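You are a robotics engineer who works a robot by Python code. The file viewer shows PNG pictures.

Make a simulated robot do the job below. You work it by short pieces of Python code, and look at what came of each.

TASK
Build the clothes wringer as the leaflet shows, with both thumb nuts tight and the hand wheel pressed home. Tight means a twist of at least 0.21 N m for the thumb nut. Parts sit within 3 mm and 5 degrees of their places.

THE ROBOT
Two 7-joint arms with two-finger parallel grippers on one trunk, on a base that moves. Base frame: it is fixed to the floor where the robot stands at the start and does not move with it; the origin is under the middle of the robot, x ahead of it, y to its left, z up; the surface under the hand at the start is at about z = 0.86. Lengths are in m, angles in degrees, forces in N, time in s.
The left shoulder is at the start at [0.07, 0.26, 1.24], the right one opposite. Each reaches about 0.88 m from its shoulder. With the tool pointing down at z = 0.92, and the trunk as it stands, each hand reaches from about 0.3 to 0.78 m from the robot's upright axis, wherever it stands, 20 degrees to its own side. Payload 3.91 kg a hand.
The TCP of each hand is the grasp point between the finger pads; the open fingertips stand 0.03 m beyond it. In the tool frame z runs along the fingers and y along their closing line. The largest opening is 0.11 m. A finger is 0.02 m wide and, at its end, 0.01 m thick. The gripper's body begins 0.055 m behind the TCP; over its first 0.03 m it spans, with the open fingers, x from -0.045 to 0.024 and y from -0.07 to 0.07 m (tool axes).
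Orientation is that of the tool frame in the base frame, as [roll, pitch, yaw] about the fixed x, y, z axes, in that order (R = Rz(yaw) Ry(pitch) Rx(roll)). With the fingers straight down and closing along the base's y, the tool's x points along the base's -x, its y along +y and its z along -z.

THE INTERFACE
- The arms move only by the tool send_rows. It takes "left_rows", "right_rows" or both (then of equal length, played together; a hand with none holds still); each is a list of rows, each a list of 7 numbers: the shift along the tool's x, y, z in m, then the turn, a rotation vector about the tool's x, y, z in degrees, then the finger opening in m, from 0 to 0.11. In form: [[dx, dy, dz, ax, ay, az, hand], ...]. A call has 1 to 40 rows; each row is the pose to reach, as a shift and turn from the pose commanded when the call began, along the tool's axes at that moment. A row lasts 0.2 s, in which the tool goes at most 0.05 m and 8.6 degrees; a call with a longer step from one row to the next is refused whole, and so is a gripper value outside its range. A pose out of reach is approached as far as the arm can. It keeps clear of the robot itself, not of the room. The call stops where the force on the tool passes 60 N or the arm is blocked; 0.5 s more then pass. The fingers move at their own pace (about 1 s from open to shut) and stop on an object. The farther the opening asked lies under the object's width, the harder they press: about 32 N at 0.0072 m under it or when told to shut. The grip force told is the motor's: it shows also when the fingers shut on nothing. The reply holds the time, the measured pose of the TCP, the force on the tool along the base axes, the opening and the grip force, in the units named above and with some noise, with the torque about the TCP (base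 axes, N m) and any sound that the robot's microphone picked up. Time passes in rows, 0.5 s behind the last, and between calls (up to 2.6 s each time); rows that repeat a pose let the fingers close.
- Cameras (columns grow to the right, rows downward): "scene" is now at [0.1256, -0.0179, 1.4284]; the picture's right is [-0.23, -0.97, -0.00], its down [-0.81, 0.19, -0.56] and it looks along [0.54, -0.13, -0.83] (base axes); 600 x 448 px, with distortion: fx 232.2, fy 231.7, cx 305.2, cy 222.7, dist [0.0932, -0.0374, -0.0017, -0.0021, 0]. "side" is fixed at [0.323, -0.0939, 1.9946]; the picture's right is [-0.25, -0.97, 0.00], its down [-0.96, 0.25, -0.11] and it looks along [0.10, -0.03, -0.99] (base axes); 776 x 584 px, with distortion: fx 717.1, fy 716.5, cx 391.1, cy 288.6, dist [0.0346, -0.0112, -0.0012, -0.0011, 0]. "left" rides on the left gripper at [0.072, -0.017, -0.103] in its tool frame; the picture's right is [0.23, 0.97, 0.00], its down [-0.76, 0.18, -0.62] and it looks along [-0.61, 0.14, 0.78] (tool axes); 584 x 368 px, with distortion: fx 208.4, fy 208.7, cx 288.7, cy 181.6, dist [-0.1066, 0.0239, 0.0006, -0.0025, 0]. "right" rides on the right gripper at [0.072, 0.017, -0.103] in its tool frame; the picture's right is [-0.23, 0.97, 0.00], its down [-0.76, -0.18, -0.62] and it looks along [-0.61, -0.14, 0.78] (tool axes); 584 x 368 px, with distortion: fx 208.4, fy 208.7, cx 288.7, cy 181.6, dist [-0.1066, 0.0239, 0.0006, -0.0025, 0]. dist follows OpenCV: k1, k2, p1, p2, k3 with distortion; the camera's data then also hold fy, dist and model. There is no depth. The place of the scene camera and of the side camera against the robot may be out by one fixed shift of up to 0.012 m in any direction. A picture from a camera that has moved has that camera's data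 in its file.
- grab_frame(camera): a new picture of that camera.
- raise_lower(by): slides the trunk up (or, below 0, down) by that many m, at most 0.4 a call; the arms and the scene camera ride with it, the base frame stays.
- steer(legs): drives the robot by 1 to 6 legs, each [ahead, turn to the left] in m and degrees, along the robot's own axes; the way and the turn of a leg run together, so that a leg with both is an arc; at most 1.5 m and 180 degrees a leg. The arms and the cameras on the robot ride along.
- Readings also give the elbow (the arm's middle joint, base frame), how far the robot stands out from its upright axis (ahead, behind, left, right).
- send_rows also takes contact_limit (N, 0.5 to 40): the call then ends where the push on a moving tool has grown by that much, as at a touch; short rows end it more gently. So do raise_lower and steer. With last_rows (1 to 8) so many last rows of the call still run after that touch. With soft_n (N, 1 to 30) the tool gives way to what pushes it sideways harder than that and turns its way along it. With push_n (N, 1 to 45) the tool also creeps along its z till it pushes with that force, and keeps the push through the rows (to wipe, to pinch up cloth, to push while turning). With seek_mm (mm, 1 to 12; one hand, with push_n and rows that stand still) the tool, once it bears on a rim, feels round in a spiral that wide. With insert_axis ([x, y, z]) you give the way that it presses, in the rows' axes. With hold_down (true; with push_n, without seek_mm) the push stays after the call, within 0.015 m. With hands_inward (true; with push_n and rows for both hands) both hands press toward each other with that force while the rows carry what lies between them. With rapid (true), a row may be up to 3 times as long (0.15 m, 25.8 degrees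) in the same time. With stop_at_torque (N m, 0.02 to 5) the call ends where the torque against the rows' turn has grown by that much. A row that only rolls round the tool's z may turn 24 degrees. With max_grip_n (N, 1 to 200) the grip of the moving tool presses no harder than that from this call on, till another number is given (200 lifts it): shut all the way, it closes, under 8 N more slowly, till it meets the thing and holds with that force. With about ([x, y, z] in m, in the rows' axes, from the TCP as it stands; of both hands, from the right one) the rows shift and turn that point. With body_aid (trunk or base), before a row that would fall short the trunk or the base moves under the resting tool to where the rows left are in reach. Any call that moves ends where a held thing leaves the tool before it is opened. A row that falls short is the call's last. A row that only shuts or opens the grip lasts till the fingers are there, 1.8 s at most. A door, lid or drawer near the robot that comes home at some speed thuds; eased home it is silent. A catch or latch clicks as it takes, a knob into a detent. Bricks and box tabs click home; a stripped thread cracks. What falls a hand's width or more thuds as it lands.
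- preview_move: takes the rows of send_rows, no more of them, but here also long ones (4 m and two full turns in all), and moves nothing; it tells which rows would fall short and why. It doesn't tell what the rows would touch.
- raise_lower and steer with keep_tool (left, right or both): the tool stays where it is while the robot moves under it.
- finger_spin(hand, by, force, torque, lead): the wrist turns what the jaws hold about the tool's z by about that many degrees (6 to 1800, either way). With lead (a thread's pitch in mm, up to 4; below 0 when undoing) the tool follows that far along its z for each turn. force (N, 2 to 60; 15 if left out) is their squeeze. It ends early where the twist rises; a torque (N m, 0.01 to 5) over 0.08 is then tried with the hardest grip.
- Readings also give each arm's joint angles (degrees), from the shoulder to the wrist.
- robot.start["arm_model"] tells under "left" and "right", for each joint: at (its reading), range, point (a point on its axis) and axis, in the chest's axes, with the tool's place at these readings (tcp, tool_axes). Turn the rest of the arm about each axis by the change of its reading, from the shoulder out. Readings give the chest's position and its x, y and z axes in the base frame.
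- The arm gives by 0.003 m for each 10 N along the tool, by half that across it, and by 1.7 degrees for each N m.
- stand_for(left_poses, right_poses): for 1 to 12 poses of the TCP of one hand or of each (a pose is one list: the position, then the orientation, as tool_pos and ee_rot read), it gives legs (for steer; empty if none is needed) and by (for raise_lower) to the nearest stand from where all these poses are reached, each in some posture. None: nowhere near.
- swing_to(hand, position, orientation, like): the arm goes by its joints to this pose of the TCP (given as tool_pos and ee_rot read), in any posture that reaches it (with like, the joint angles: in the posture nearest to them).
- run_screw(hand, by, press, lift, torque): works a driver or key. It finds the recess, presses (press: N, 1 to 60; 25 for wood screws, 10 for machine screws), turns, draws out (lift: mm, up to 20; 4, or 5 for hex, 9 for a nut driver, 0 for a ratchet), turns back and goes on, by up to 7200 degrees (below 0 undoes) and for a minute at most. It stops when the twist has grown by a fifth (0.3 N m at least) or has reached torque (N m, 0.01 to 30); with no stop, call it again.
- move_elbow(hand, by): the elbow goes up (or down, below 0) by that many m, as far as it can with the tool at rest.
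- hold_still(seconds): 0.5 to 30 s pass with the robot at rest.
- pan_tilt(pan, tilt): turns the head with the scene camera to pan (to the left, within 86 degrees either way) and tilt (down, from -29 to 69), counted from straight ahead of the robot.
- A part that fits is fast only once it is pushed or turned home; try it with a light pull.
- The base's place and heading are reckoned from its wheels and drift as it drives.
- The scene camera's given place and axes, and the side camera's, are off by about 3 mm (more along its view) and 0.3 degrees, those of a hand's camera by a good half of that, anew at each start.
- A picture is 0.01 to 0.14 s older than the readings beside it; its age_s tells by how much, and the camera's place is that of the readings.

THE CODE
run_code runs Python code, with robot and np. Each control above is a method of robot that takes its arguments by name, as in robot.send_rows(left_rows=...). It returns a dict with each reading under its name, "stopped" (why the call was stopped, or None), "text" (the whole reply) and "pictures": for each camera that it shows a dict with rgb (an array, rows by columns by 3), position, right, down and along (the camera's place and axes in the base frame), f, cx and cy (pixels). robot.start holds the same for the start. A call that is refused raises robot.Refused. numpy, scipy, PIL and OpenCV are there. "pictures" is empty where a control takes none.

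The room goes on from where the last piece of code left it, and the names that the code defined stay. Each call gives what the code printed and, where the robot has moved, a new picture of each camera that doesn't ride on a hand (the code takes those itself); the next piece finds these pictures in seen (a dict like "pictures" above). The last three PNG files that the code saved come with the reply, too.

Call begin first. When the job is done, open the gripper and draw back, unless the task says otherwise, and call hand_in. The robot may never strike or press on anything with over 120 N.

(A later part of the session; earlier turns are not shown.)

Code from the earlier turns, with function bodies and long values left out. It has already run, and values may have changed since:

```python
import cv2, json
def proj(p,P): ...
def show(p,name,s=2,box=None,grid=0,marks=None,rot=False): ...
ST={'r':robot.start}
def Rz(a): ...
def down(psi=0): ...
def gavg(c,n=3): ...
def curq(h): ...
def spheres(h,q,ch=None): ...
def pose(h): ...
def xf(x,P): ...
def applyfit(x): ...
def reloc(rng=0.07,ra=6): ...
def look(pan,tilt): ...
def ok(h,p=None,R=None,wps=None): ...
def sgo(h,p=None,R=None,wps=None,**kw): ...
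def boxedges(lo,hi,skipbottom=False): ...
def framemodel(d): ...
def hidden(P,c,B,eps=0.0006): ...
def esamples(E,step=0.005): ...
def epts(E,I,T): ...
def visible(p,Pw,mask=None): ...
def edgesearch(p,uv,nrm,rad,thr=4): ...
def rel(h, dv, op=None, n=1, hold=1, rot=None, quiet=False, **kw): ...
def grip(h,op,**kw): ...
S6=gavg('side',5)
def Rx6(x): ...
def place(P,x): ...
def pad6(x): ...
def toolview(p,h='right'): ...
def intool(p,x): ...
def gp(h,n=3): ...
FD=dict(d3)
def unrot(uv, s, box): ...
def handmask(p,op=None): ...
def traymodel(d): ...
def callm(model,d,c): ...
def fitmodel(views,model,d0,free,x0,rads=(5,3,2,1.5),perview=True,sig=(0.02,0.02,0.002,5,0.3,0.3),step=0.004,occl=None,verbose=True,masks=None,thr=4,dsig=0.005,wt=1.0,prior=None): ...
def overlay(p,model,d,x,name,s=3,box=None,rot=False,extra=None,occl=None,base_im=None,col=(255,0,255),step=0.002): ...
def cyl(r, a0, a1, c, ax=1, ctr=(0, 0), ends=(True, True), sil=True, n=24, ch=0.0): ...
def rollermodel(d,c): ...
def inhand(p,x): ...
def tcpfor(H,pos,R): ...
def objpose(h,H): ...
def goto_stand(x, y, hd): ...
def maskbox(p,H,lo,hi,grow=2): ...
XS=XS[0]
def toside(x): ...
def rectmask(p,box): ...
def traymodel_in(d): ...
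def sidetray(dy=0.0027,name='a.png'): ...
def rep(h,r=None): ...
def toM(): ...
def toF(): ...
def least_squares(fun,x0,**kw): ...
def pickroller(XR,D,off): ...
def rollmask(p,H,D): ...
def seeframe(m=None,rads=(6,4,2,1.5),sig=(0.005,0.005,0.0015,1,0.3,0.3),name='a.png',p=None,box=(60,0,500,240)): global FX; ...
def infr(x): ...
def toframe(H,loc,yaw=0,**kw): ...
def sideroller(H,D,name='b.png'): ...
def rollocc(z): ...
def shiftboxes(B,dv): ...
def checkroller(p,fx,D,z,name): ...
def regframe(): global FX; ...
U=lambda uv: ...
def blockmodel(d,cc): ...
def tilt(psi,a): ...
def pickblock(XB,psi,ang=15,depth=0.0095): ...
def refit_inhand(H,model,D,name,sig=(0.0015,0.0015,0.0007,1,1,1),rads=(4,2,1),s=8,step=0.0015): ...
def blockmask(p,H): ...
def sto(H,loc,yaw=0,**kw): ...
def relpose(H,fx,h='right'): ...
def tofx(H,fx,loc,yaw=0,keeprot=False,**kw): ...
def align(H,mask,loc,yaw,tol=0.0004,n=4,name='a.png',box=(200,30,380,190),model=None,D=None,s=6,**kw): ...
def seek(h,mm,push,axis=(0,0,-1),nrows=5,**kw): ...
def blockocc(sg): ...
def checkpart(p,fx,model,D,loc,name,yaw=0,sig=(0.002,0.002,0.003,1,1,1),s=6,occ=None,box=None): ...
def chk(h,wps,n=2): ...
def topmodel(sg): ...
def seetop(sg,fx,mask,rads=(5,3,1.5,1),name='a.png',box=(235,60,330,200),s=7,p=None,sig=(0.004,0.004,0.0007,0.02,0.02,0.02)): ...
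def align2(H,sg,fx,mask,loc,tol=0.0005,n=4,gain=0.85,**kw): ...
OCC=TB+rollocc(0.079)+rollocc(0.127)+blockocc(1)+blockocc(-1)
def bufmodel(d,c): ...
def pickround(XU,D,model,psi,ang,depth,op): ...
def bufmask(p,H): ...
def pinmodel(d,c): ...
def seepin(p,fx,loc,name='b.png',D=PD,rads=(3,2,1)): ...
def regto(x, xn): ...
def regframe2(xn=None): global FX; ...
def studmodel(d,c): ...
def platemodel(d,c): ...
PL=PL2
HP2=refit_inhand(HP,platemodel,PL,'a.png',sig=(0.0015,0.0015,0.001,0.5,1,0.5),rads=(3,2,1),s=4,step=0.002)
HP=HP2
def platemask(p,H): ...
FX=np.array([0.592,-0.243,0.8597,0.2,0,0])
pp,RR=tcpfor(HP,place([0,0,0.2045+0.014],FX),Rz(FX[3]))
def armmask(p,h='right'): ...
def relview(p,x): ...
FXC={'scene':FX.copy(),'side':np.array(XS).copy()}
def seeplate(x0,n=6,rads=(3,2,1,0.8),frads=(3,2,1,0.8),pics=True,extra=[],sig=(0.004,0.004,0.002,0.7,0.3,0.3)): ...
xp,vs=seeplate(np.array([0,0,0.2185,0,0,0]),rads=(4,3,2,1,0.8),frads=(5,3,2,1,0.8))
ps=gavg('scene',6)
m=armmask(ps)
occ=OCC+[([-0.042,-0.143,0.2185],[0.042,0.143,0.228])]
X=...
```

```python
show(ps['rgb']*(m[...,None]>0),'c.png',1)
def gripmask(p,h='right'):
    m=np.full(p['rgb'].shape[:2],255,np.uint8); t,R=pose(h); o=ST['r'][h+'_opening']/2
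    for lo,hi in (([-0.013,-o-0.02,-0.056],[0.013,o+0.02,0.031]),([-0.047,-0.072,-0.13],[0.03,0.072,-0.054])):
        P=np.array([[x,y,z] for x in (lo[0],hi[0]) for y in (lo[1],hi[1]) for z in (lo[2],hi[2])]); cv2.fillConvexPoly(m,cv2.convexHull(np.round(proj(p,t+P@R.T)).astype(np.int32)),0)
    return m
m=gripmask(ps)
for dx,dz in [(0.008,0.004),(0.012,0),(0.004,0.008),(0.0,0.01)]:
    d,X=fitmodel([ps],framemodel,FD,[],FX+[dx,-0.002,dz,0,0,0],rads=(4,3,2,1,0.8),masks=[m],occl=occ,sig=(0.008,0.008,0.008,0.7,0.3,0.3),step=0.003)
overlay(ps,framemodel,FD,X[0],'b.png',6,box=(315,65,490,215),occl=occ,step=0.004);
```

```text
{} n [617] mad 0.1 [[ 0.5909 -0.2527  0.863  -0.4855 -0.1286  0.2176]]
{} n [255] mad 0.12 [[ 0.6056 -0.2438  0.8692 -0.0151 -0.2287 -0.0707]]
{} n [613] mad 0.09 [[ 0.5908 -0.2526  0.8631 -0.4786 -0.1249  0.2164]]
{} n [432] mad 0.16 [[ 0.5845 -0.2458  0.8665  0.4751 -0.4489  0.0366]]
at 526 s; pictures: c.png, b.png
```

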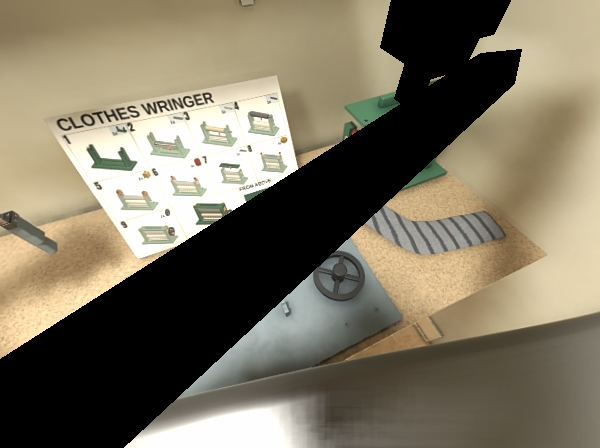

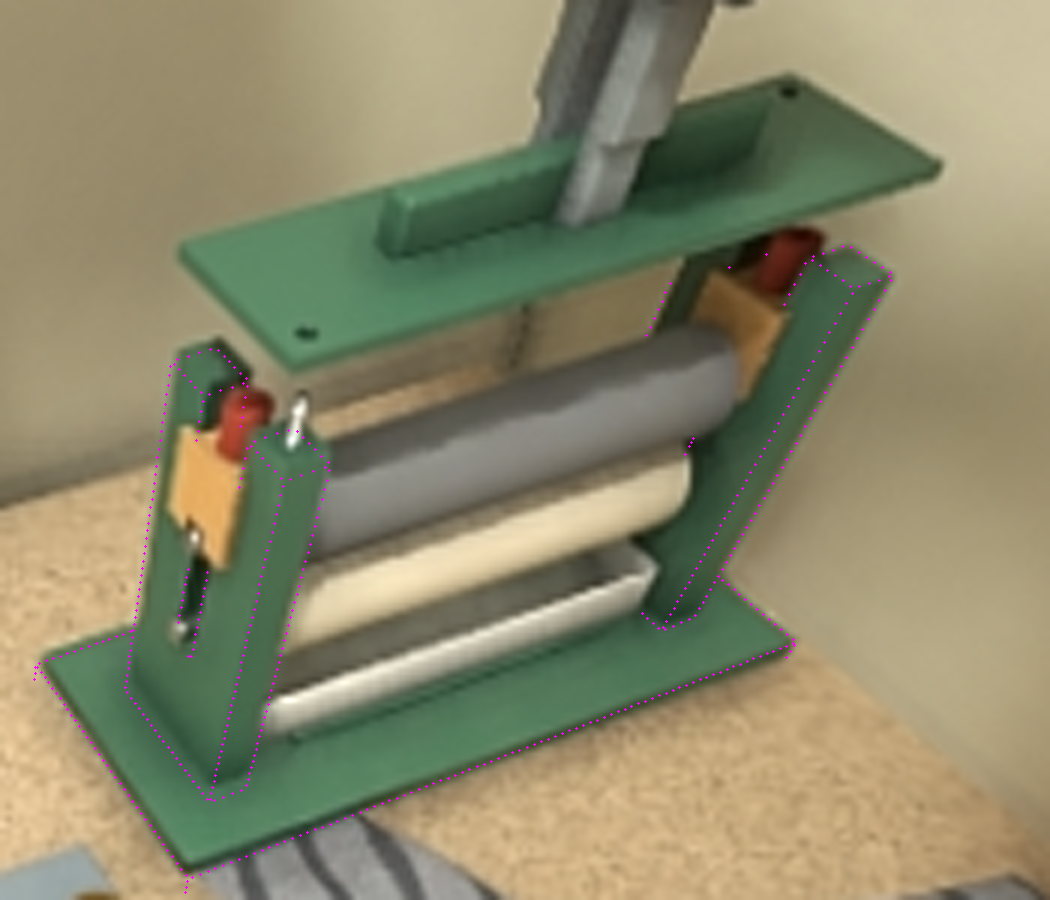

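```python
FXC['scene']=np.array([0.5909,-0.2527,0.863,-0.48,-0.12,0.21])
PL['t']=0.006
def seeplate(x0,n=6,rads=(2,1.5,1,0.8),frads=(2,1,0.8),pics=True,free=[],sig=(0.004,0.004,0.004,0.7,0.5,0.5)):
    vs=[];ms=[]
    occ=OCC+[(list(x0[:3]+[-0.043,-0.144,-0.002]),list(x0[:3]+[0.043,0.144,0.009]))]
    for c in ('scene','side'):
        p=gavg(c,n); m=gripmask(p) if c=='scene' else armmask(p)
        d,X=fitmodel([p],framemodel,FD,[],FXC[c],rads=frads,masks=[m],occl=occ,sig=(0.003,0.003,0.002,0.5,0.2,0.2),step=0.003); FXC[c]=X[0].copy()
        vs.append(relview(p,X[0])); ms.append(m)
    d,X=fitmodel(vs,platemodel,PL,free,x0,rads=rads,perview=False,masks=ms,sig=sig,step=0.003,thr=2.5)
    if pics:
        for v,nm in zip(vs,'ab'):
            uv=proj(v,np.array([[x,y,z] for x in(-.08,.08) for y in(-.18,.18) for z in (0,.23)])); lo=np.maximum(uv.min(0),0); hi=np.minimum(uv.max(0),v['rgb'].shape[1::-1]); bx=(*lo,*hi)
            im=overlay(v,framemodel,FD,np.zeros(6),None,6,box=bx,occl=occ,step=0.004); overlay(v,platemodel,d,X[0],nm+'.png',6,box=bx,base_im=im,col=(255,255,0),step=0.004)
    return X[0],vs,d
xp,vs,d=seeplate(np.array([0.003,0.001,0.221,0,0,0]),rads=(3,2,1,0.8),free=['t','a','b']); print(xp, relpose(HP,FX))
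```

```text
{} n [621] mad 0.09 [[ 0.5909 -0.2529  0.8629 -0.5091 -0.145   0.2672]]
{} n [229] mad 0.16 [[ 0.5936 -0.2416  0.8588 -0.0523  0.4407  0.0625]]
{'t': 5.7, 'a': 40.6, 'b': 141.6} n [380, 152] mad 0.11 [[ 0.0049  0.0018  0.2208  0.082   0.0575 -0.1443]]
[ 0.0049  0.0018  0.2208  0.082   0.0575 -0.1443] [-0.0007  0.0022  0.2175  0.0548  0.0296 -0.2086]
at 526 s; pictures: a.png, b.png
```

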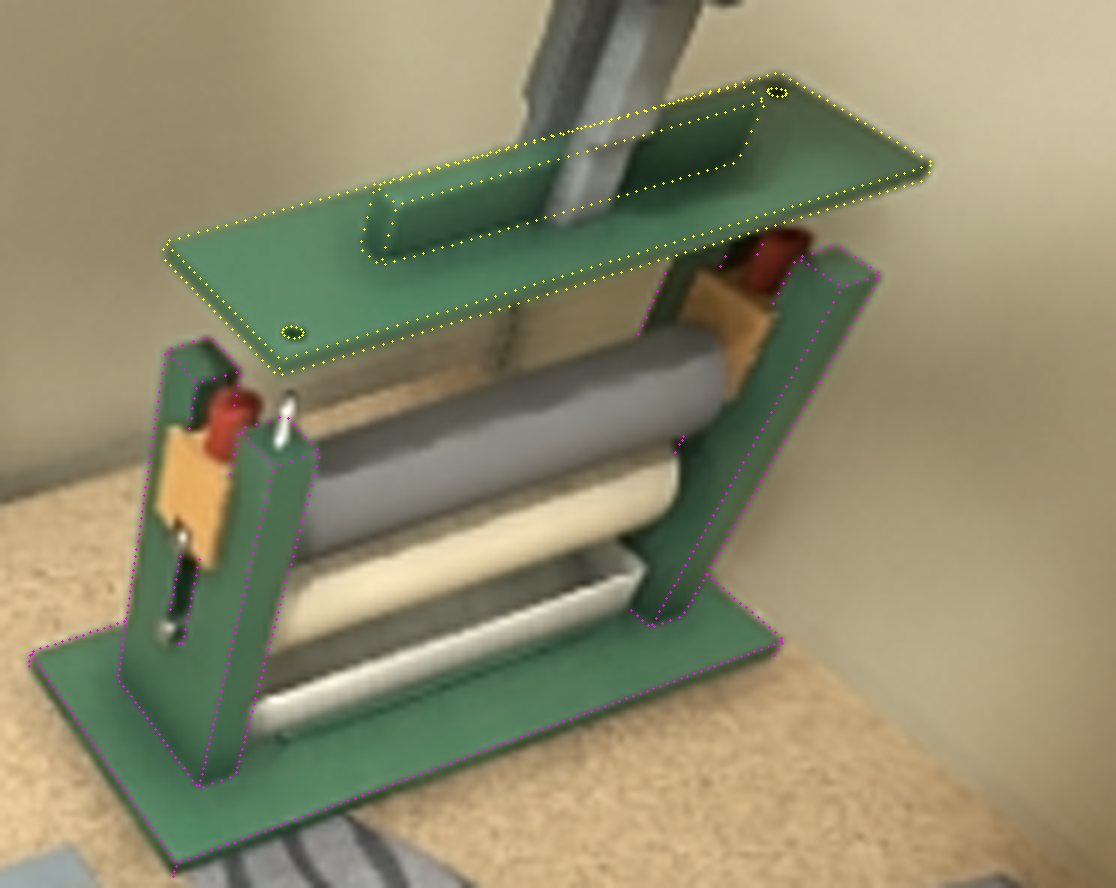

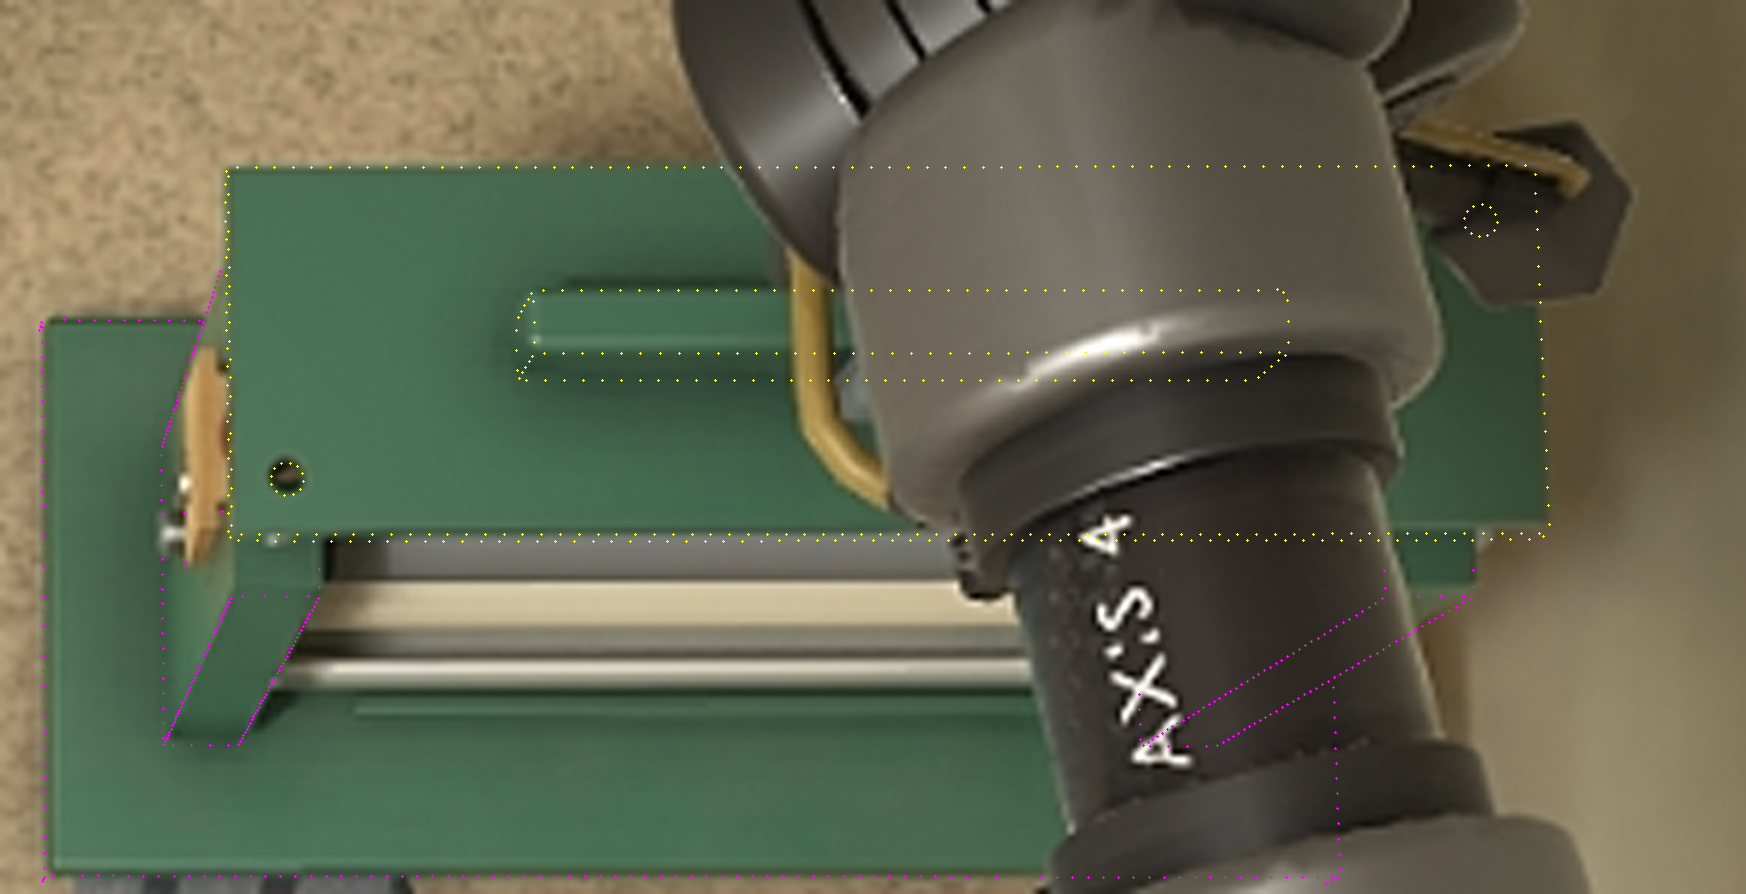

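```python
pz=gavg('side',8); mz=armmask(pz)
occ=OCC+[(list(xp[:3]+[-0.043,-0.144,-0.002]),list(xp[:3]+[0.043,0.144,0.009]))]
for x0 in (np.array(XS),np.array(XS)+[0.001,0,0,0,0,0],np.array(XS)+[0.001,0,0.002,0,0,0]):
    d,X=fitmodel([pz],framemodel,FD,[],x0,rads=(1.5,1,0.8),masks=[mz],occl=occ,sig=(0.002,0.002,0.001,0.3,0.15,0.15),step=0.002,thr=2)
    d,X6=fitmodel([S6],framemodel,FD,[],x0,rads=(1.5,1,0.8),sig=(0.002,0.002,0.001,0.3,0.15,0.15),step=0.002,thr=2)
overlay(pz,framemodel,FD,X[0],'a.png',6,box=(420,120,700,260),occl=occ,step=0.004);
overlay(S6,framemodel,FD,X6[0],'b.png',6,box=(420,120,700,260),step=0.004);
```

```text
{} n [298] mad 0.11 [[ 0.5939 -0.2431  0.8577 -0.1981  0.0443  0.2043]]
{} n [1228] mad 0.09 [[ 0.5952 -0.2435  0.8573 -0.0017  0.0774  0.4404]]
{} n [308] mad 0.11 [[ 0.596  -0.2439  0.8572  0.0903 -0.0496  0.2608]]
{} n [1232] mad 0.09 [[ 0.5952 -0.2436  0.8573 -0.0038  0.0748  0.4353]]
{} n [312] mad 0.11 [[ 0.5957 -0.2439  0.8591  0.0983 -0.0834  0.2608]]
{} n [1236] mad 0.1 [[ 0.595  -0.2434  0.8582  0.0321  0.0974  0.446 ]]
at 526 s; pictures: a.png, b.png
```

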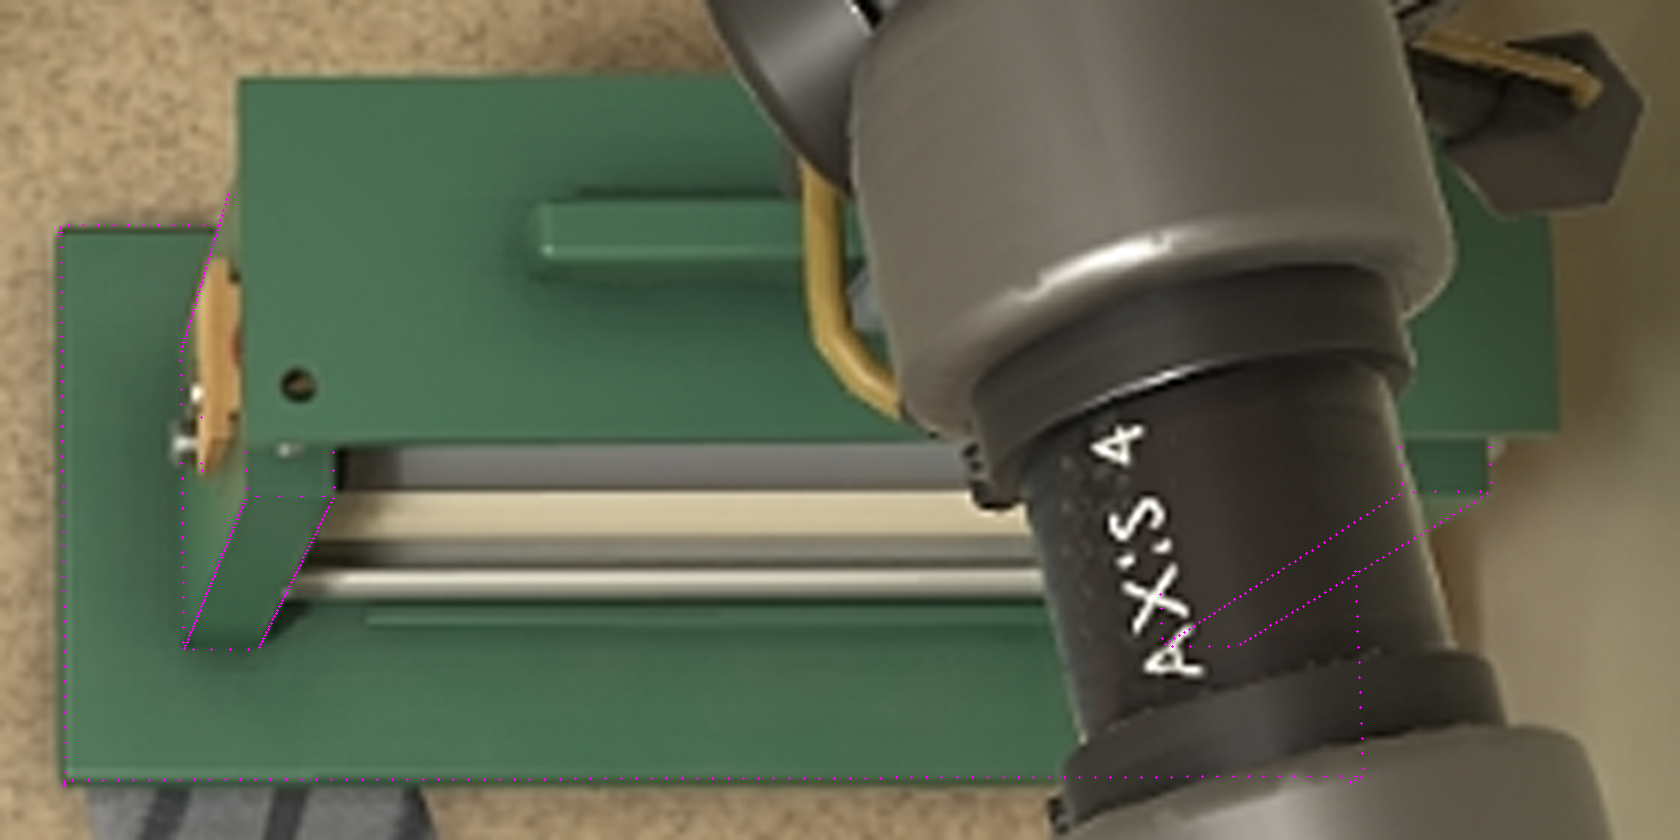

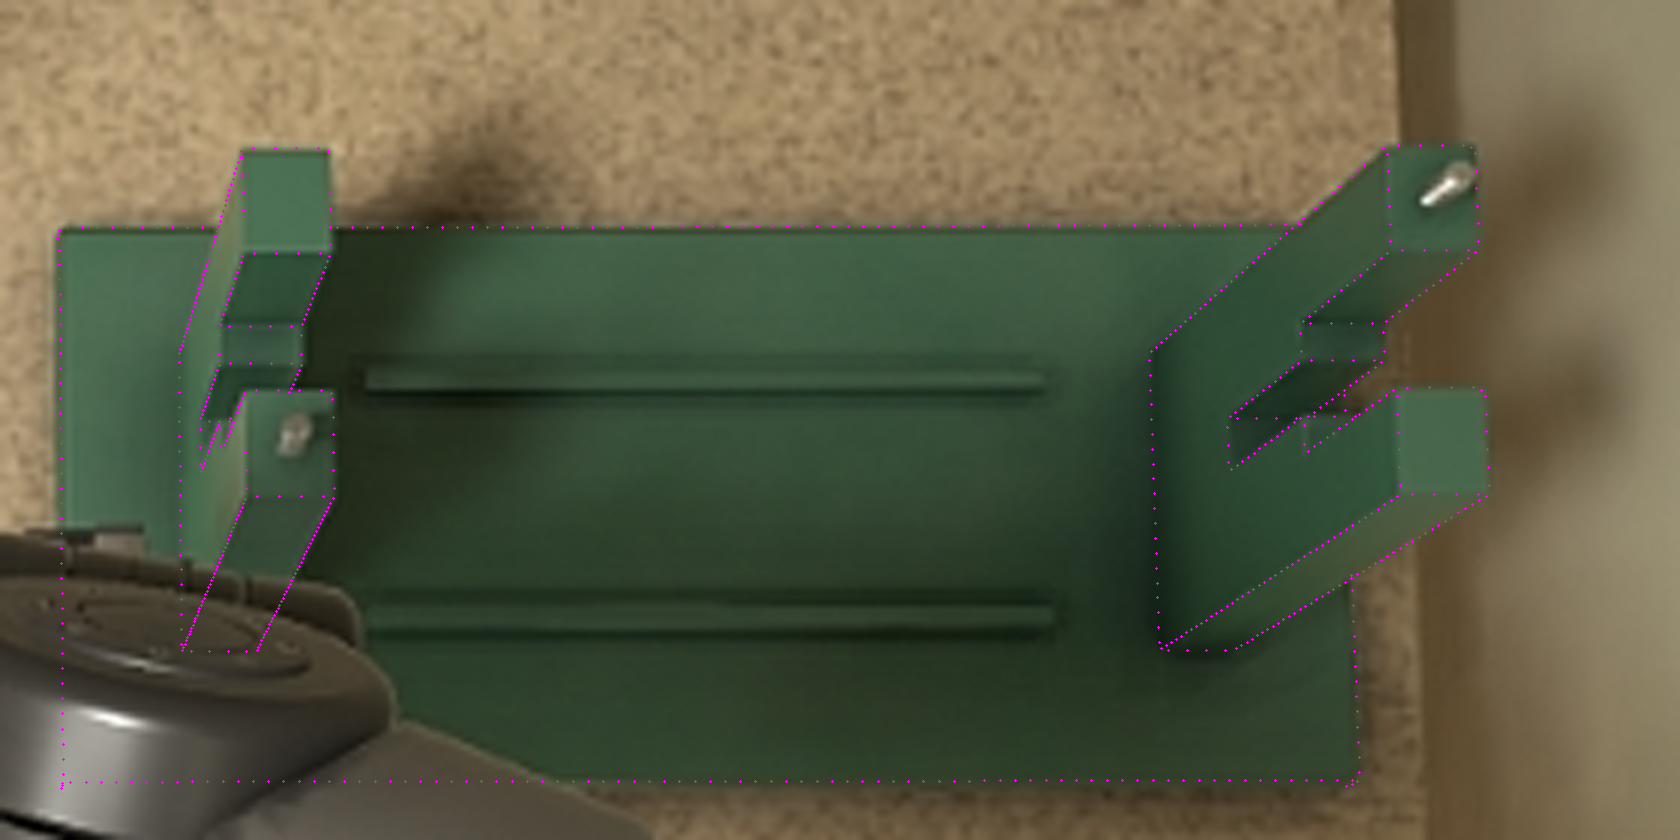

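```python
FXC['side']=X6[0].copy(); PL.update(t=0.006,b=0.1417,a=0.0405)
def seeplate(x0,n=6,rads=(2,1.5,1,0.8),frads=(1.5,1,0.8),pics=True,free=[],sig=(0.004,0.004,0.004,0.7,0.5,0.5)):
    vs=[];ms=[]
    occ=OCC+[(list(x0[:3]+[-0.043,-0.144,-0.002]),list(x0[:3]+[0.043,0.144,0.009]))]
    for c in ('scene','side'):
        p=gavg(c,n); m=gripmask(p) if c=='scene' else armmask(p)
        if c=='scene':
            d,X=fitmodel([p],framemodel,FD,[],FXC[c],rads=frads,masks=[m],occl=occ,sig=(0.003,0.003,0.002,0.5,0.2,0.2),step=0.003); FXC[c]=X[0].copy()
        vs.append(relview(p,FXC[c])); ms.append(m)
    d,X=fitmodel(vs,platemodel,PL,free,x0,rads=rads,perview=False,masks=ms,sig=sig,step=0.003,thr=2.5)
    if pics:
        for v,nm in zip(vs,'ab'):
            uv=proj(v,np.array([[x,y,z] for x in(-.08,.08) for y in(-.18,.18) for z in (0,.23)])); lo=np.maximum(uv.min(0),0); hi=np.minimum(uv.max(0),v['rgb'].shape[1::-1]); bx=(*lo,*hi)
            im=overlay(v,framemodel,FD,np.zeros(6),None,6,box=bx,occl=occ,step=0.004); overlay(v,platemodel,d,X[0],nm+'.png',6,box=bx,base_im=im,col=(255,255,0),step=0.004)
    return X[0],vs,d
xp,vs,d=seeplate(np.array([0.003,0.002,0.22,0,0,0]),rads=(3,2,1,0.8),pics=False); print(xp, relpose(HP,FX))
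tgt=np.array([0,0,0.2085])
for i in range(2):
    e=tgt-xp[:3]; r=rel('right',e,rot=[0,0,-xp[3]],n=3 if i==0 else 1,hold=3,contact_limit=3)
    xp,vs,d=seeplate(np.r_[tgt,0,xp[4:]],rads=(2,1.5,1,0.8)); print(xp, relpose(HP,FX))
    if np.abs(xp[:2]).max()<0.0005 and abs(xp[3])<0.12: break
```

```text
{} n [624] mad 0.1 [[ 0.5909 -0.2529  0.8628 -0.519  -0.1468  0.2959]]
{} n [391, 170] mad 0.13 [[ 0.0033  0.0027  0.2216  0.4993  0.2868 -0.0414]]
[ 0.0033  0.0027  0.2216  0.4993  0.2868 -0.0414] [-0.0007  0.0022  0.2175  0.0548  0.0296 -0.2086]
[r] p=[ 0.5885 -0.2424  1.1049] z=[ 0.002  0.002 -1.   ] x=[-0.011 -1.    -0.002] F=[-0.1 -0.7 -4.4] T=[ 0.01  0.   -0.03] op=0.0139 gf=32.2 el=[ 0.34 -0.24  1.39] q=[ 129   24 -136   75  -72   41   29]   
{} n [598] mad 0.09 [[ 0.5908 -0.2528  0.863  -0.4962 -0.1025  0.3171]]
{} n [336, 168] mad 0.11 [[ 0.0004 -0.0004  0.2072  0.0855  0.2133 -0.1966]]
[ 0.0004 -0.0004  0.2072  0.0855  0.2133 -0.1966] [-0.0033 -0.0003  0.2051 -0.5452 -0.0704 -0.2081]
at 527 s; pictures: scene, side, a.png, b.png
```

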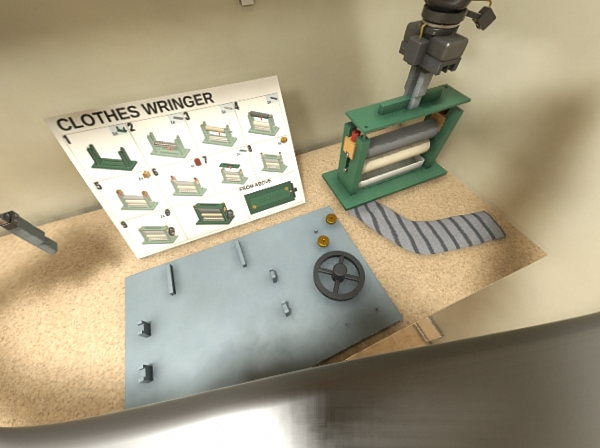

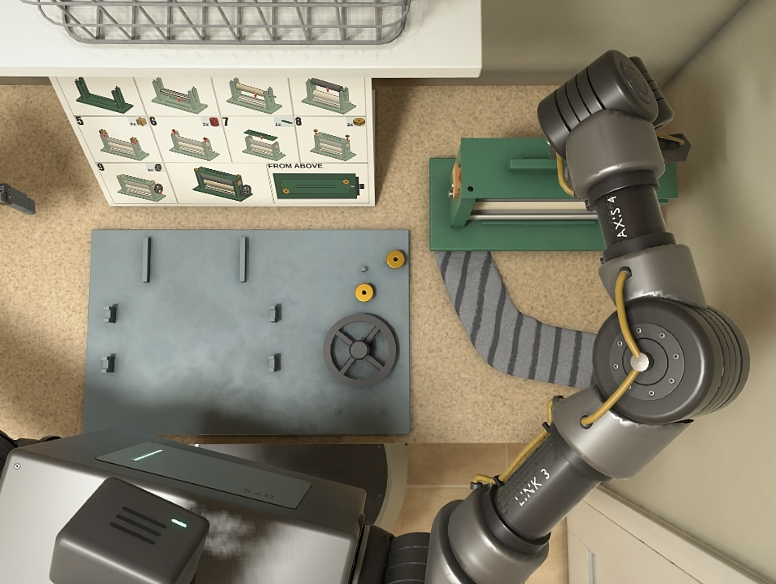

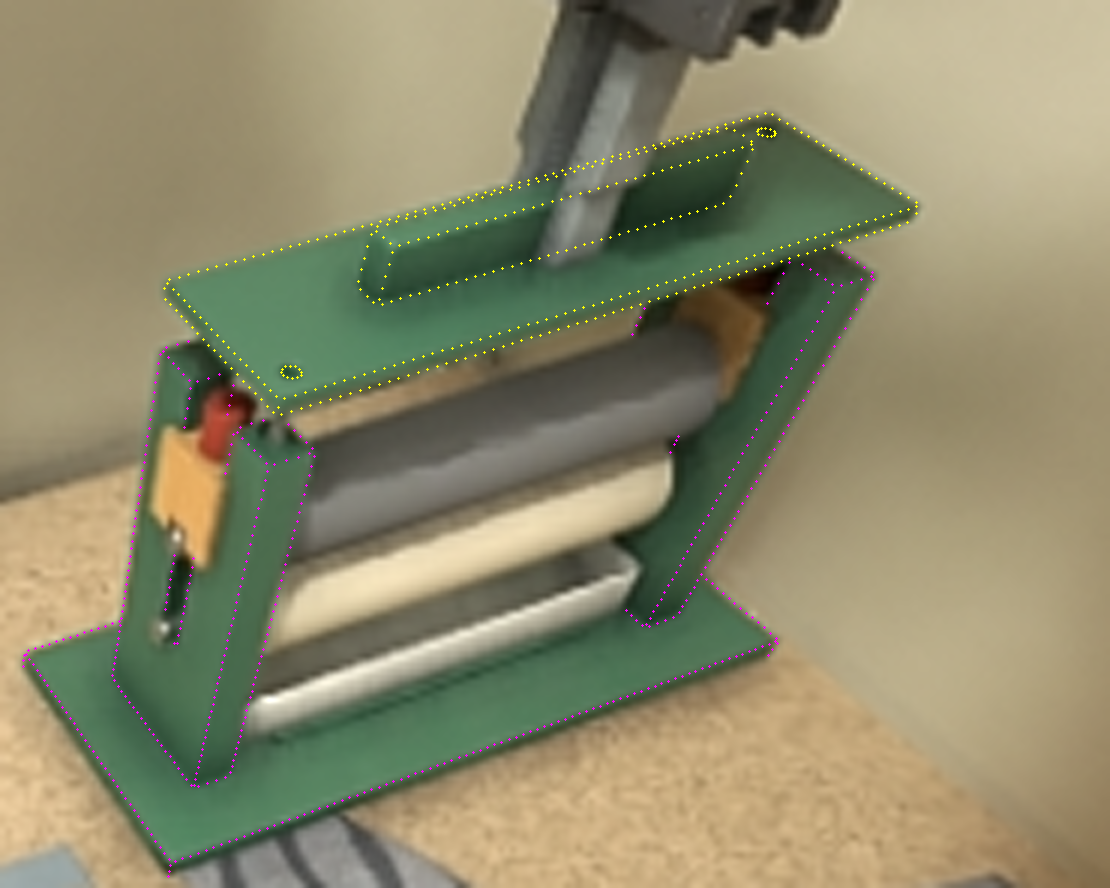

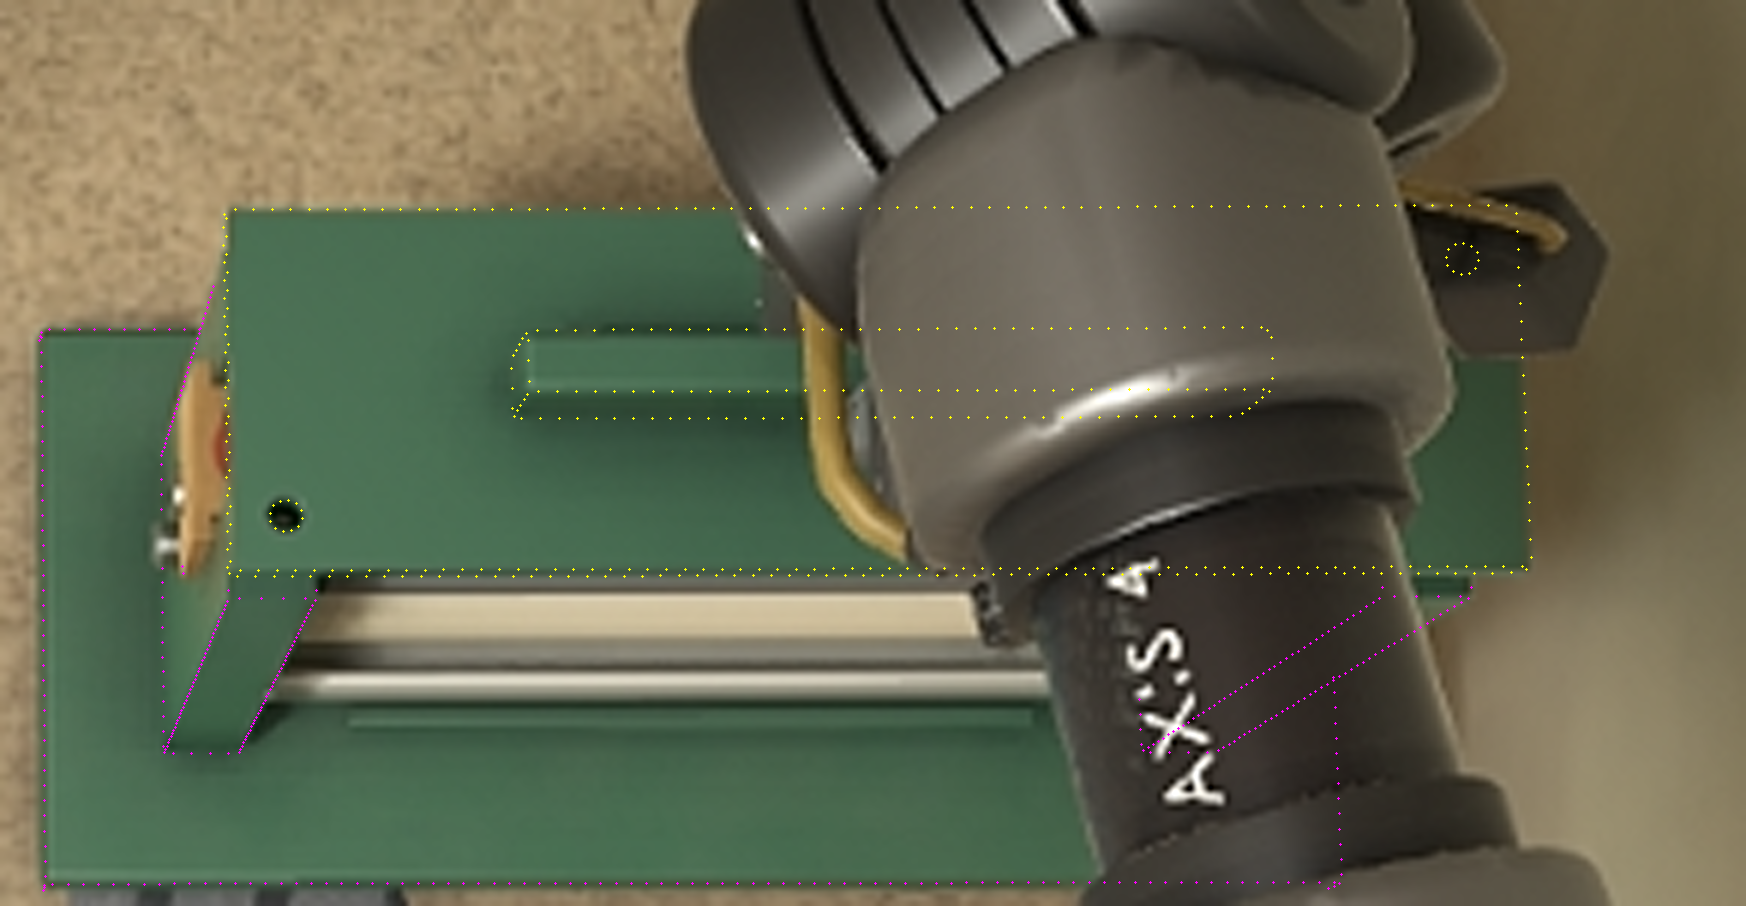

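```python
r=seek('right',3,6); print(relpose(HP,FX))
xp,vs,d=seeplate(np.r_[0,0,relpose(HP,FX)[2]+0.002,0,0,0],rads=(3,2,1,0.8)); print(xp)
```

```text
[r] p=[ 0.5896 -0.2411  1.0844] z=[-0.009 -0.003 -1.   ] x=[-0.009 -1.     0.003] F=[-2.4 -2.9 -3.5] T=[ 0.03  0.01 -0.04] op=0.0139 gf=32.1 el=[ 0.34 -0.25  1.37] q=[ 126   24 -135   75  -72   39   30]  STOP:stopped in row 5 (right hand): it sank and bears again, or is held from two sides; the commanded pose is now t the right tool went since the first touch: [0.0017, 0.0011, 0.0001]
[-0.0026  0.0008  0.1846 -0.4434 -0.3673  0.3934]
{} n [535] mad 0.09 [[ 0.5908 -0.253   0.863  -0.5125 -0.1407  0.3254]]
{} n [269, 152] mad 0.09 [[0.0014 0.0007 0.1866 0.1095 0.0776 0.08  ]]
[0.0014 0.0007 0.1866 0.1095 0.0776 0.08  ]
at 538 s; pictures: scene, side, a.png, b.png
```

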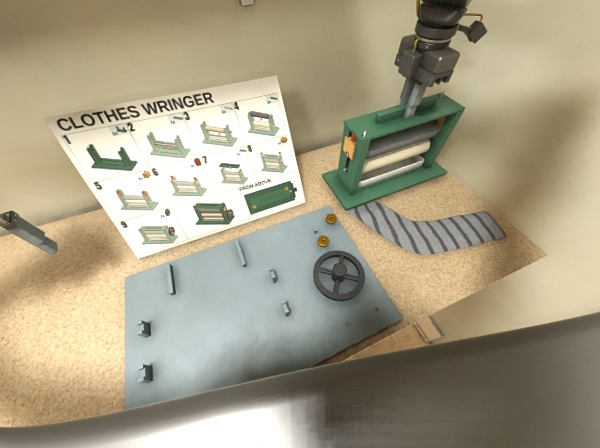

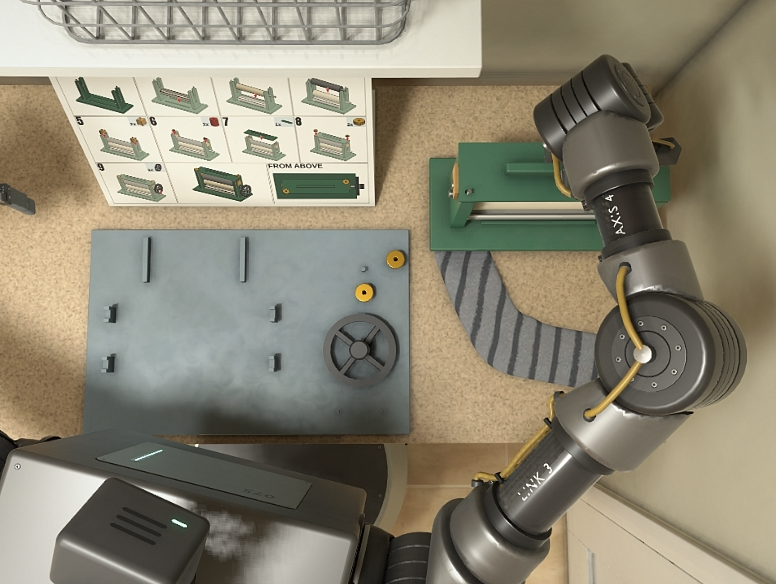

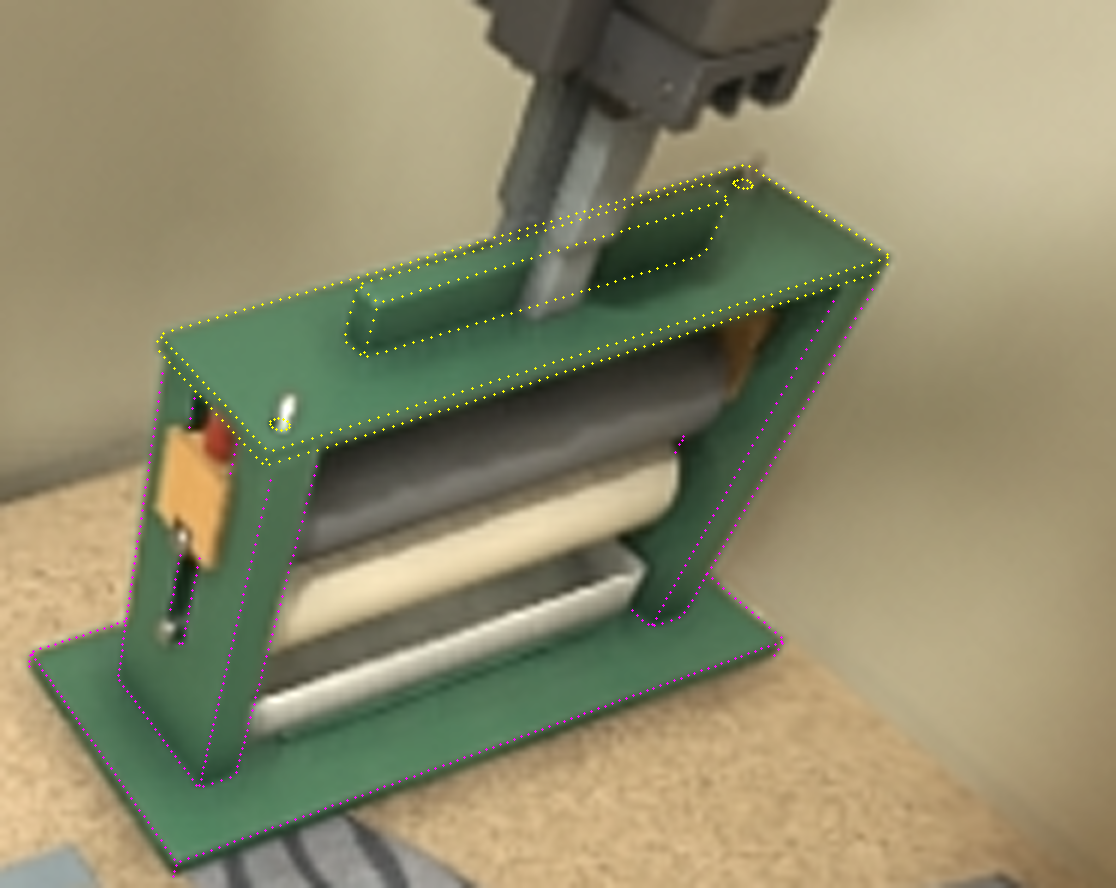

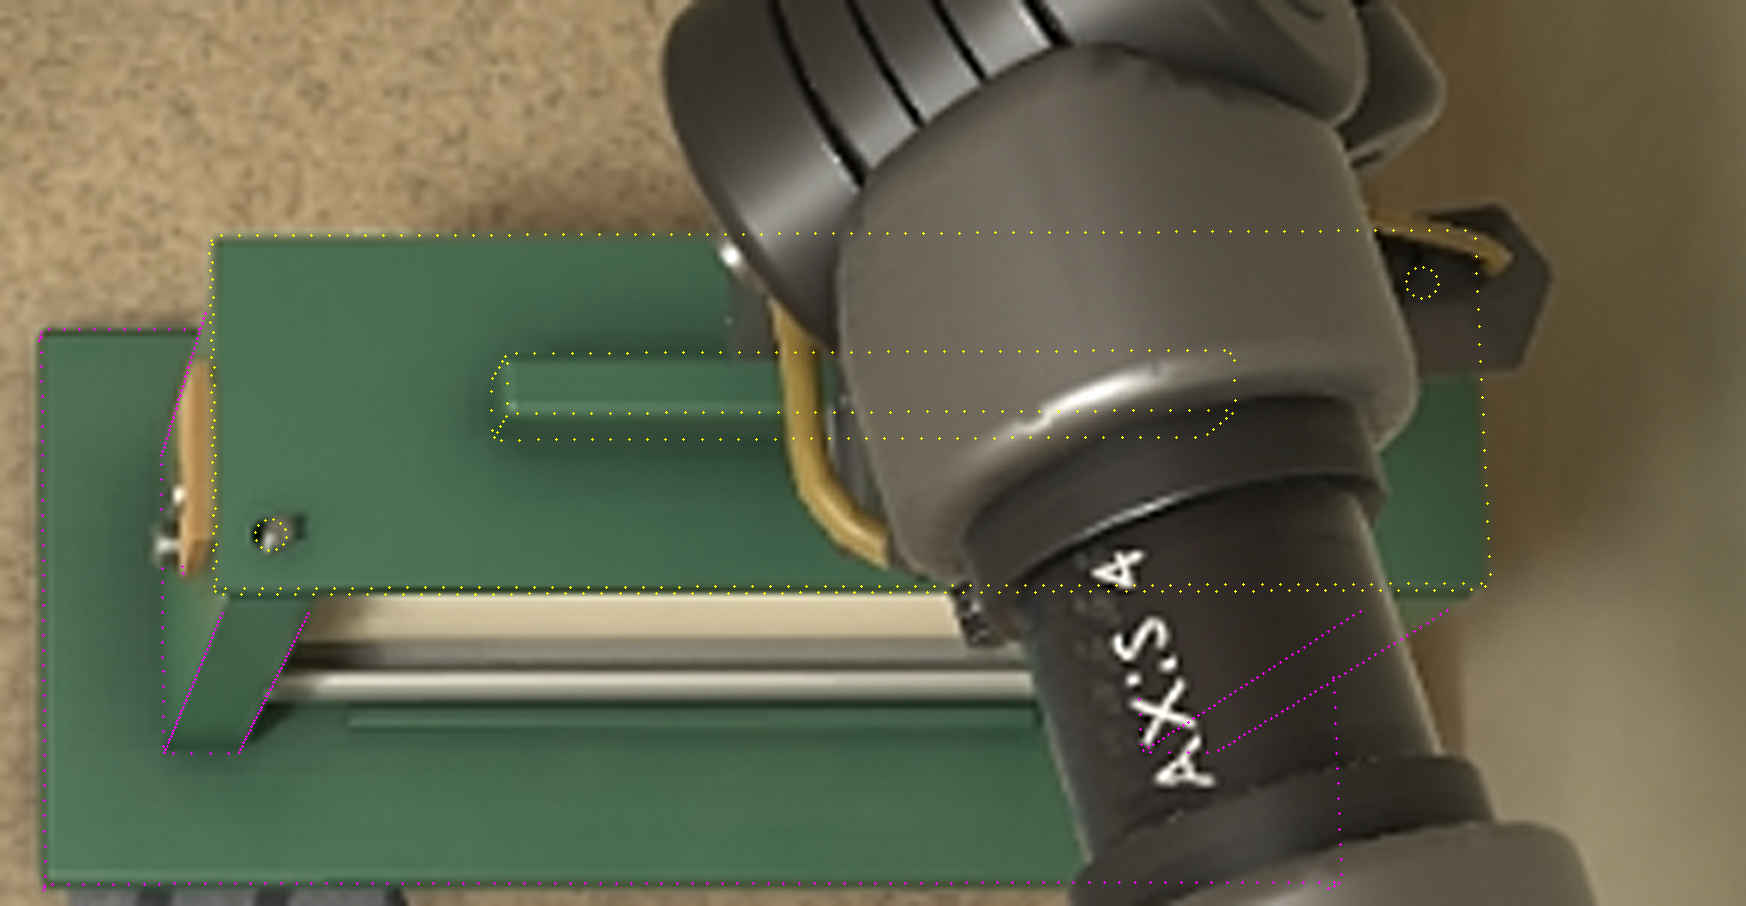

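```python
grip('right',0.034)
r=rel('right',[0,0,0.035],n=4,hold=1,contact_limit=5)
r=sgo('right',[0.55,-0.24,1.14],tilt(180,15),op=0.05,hold=3)
def fullmodel(d,c):
    E,B=framemodel(d); E=list(E); B=list(B)
    E2,B2=platemodel(PL,c-np.array([0,0,d['H']])); o=np.array([0,0,d['H']])
    E+=[(a+o,b+o) for a,b in E2]; B+=[(np.array(a)+o,np.array(b)+o) for a,b in B2]
    return E,B
v=gp('right',4); d,X=fitmodel([v],fullmodel,FD,[],FX+[-0.003,0,0,0.3,0,0],rads=(6,4,2,1),sig=(0.005,0.005,0.0015,1,0.3,0.3),occl=OCC,step=0.003)
FX=X[0].copy(); overlay(v,fullmodel,FD,FX,'a.png',3,box=(60,0,500,240),rot=True,occl=OCC,step=0.003); FX[4:]=0; regframe2()
N1=np.array([0.4525,0.0294,0.885]); N2=np.array([0.5045,-0.019,0.885])
NV=[]
r=sgo('right',wps=[([0.49,-0.10,1.14],tilt(150,5)),([0.46,0.01,1.08],down(120)),([0.465,0.015,0.975],down(120))],hold=3,op=0.06); NV.append(gp('right',4))
show(NV[0],'b.png',2,grid=20,marks=proj(NV[0],np.array([N1,N2])))
```

```text
[r] p=[ 0.591  -0.2391  1.0843] z=[-0.009 -0.003 -1.   ] x=[-0.009 -1.     0.003] F=[-0.2 -0.1  0.4] T=[-0.   -0.02  0.02] op=0.0336 gf=0.0 el=[ 0.34 -0.25  1.37] q=[ 126   24 -135   75  -72   39   30]   
[r] p=[ 0.5906 -0.2392  1.1182] z=[-0.009 -0.003 -1.   ] x=[-0.009 -1.     0.003] F=[-0.3  0.9  0.2] T=[ 0.03 -0.03 -0.01] op=0.0336 gf=0.1 el=[ 0.34 -0.23  1.39] q=[ 129   22 -136   72  -75   43   26]   
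[r] p=[ 0.5497 -0.2417  1.141 ] z=[ 0.259  0.005 -0.966] x=[0.966 0.004 0.259] F=[0.4 0.2 0.8] T=[-0.02 -0.01  0.  ] op=0.0496 gf=0.0 el=[ 0.25 -0.31  1.39] q=[ 137   39 -127   97  -68   25  -49]   
{} n [476] mad 0.14 [[ 0.5851 -0.2415  0.8593  0.0402  0.2479  1.2691]]
base [  0.0947   0.2267 -14.3782]
[r] p=[0.4683 0.017  0.9752] z=[-0.001 -0.002 -1.   ] x=[ 0.5   -0.866  0.002] F=[ 0.1  0.2 -1. ] T=[ 0.    0.   -0.02] op=0.0597 gf=0.0 el=[ 0.41 -0.19  1.34] q=[ 117   15 -113  124  -63   13   63]
at 548 s; pictures: scene, side, a.png, b.png
```

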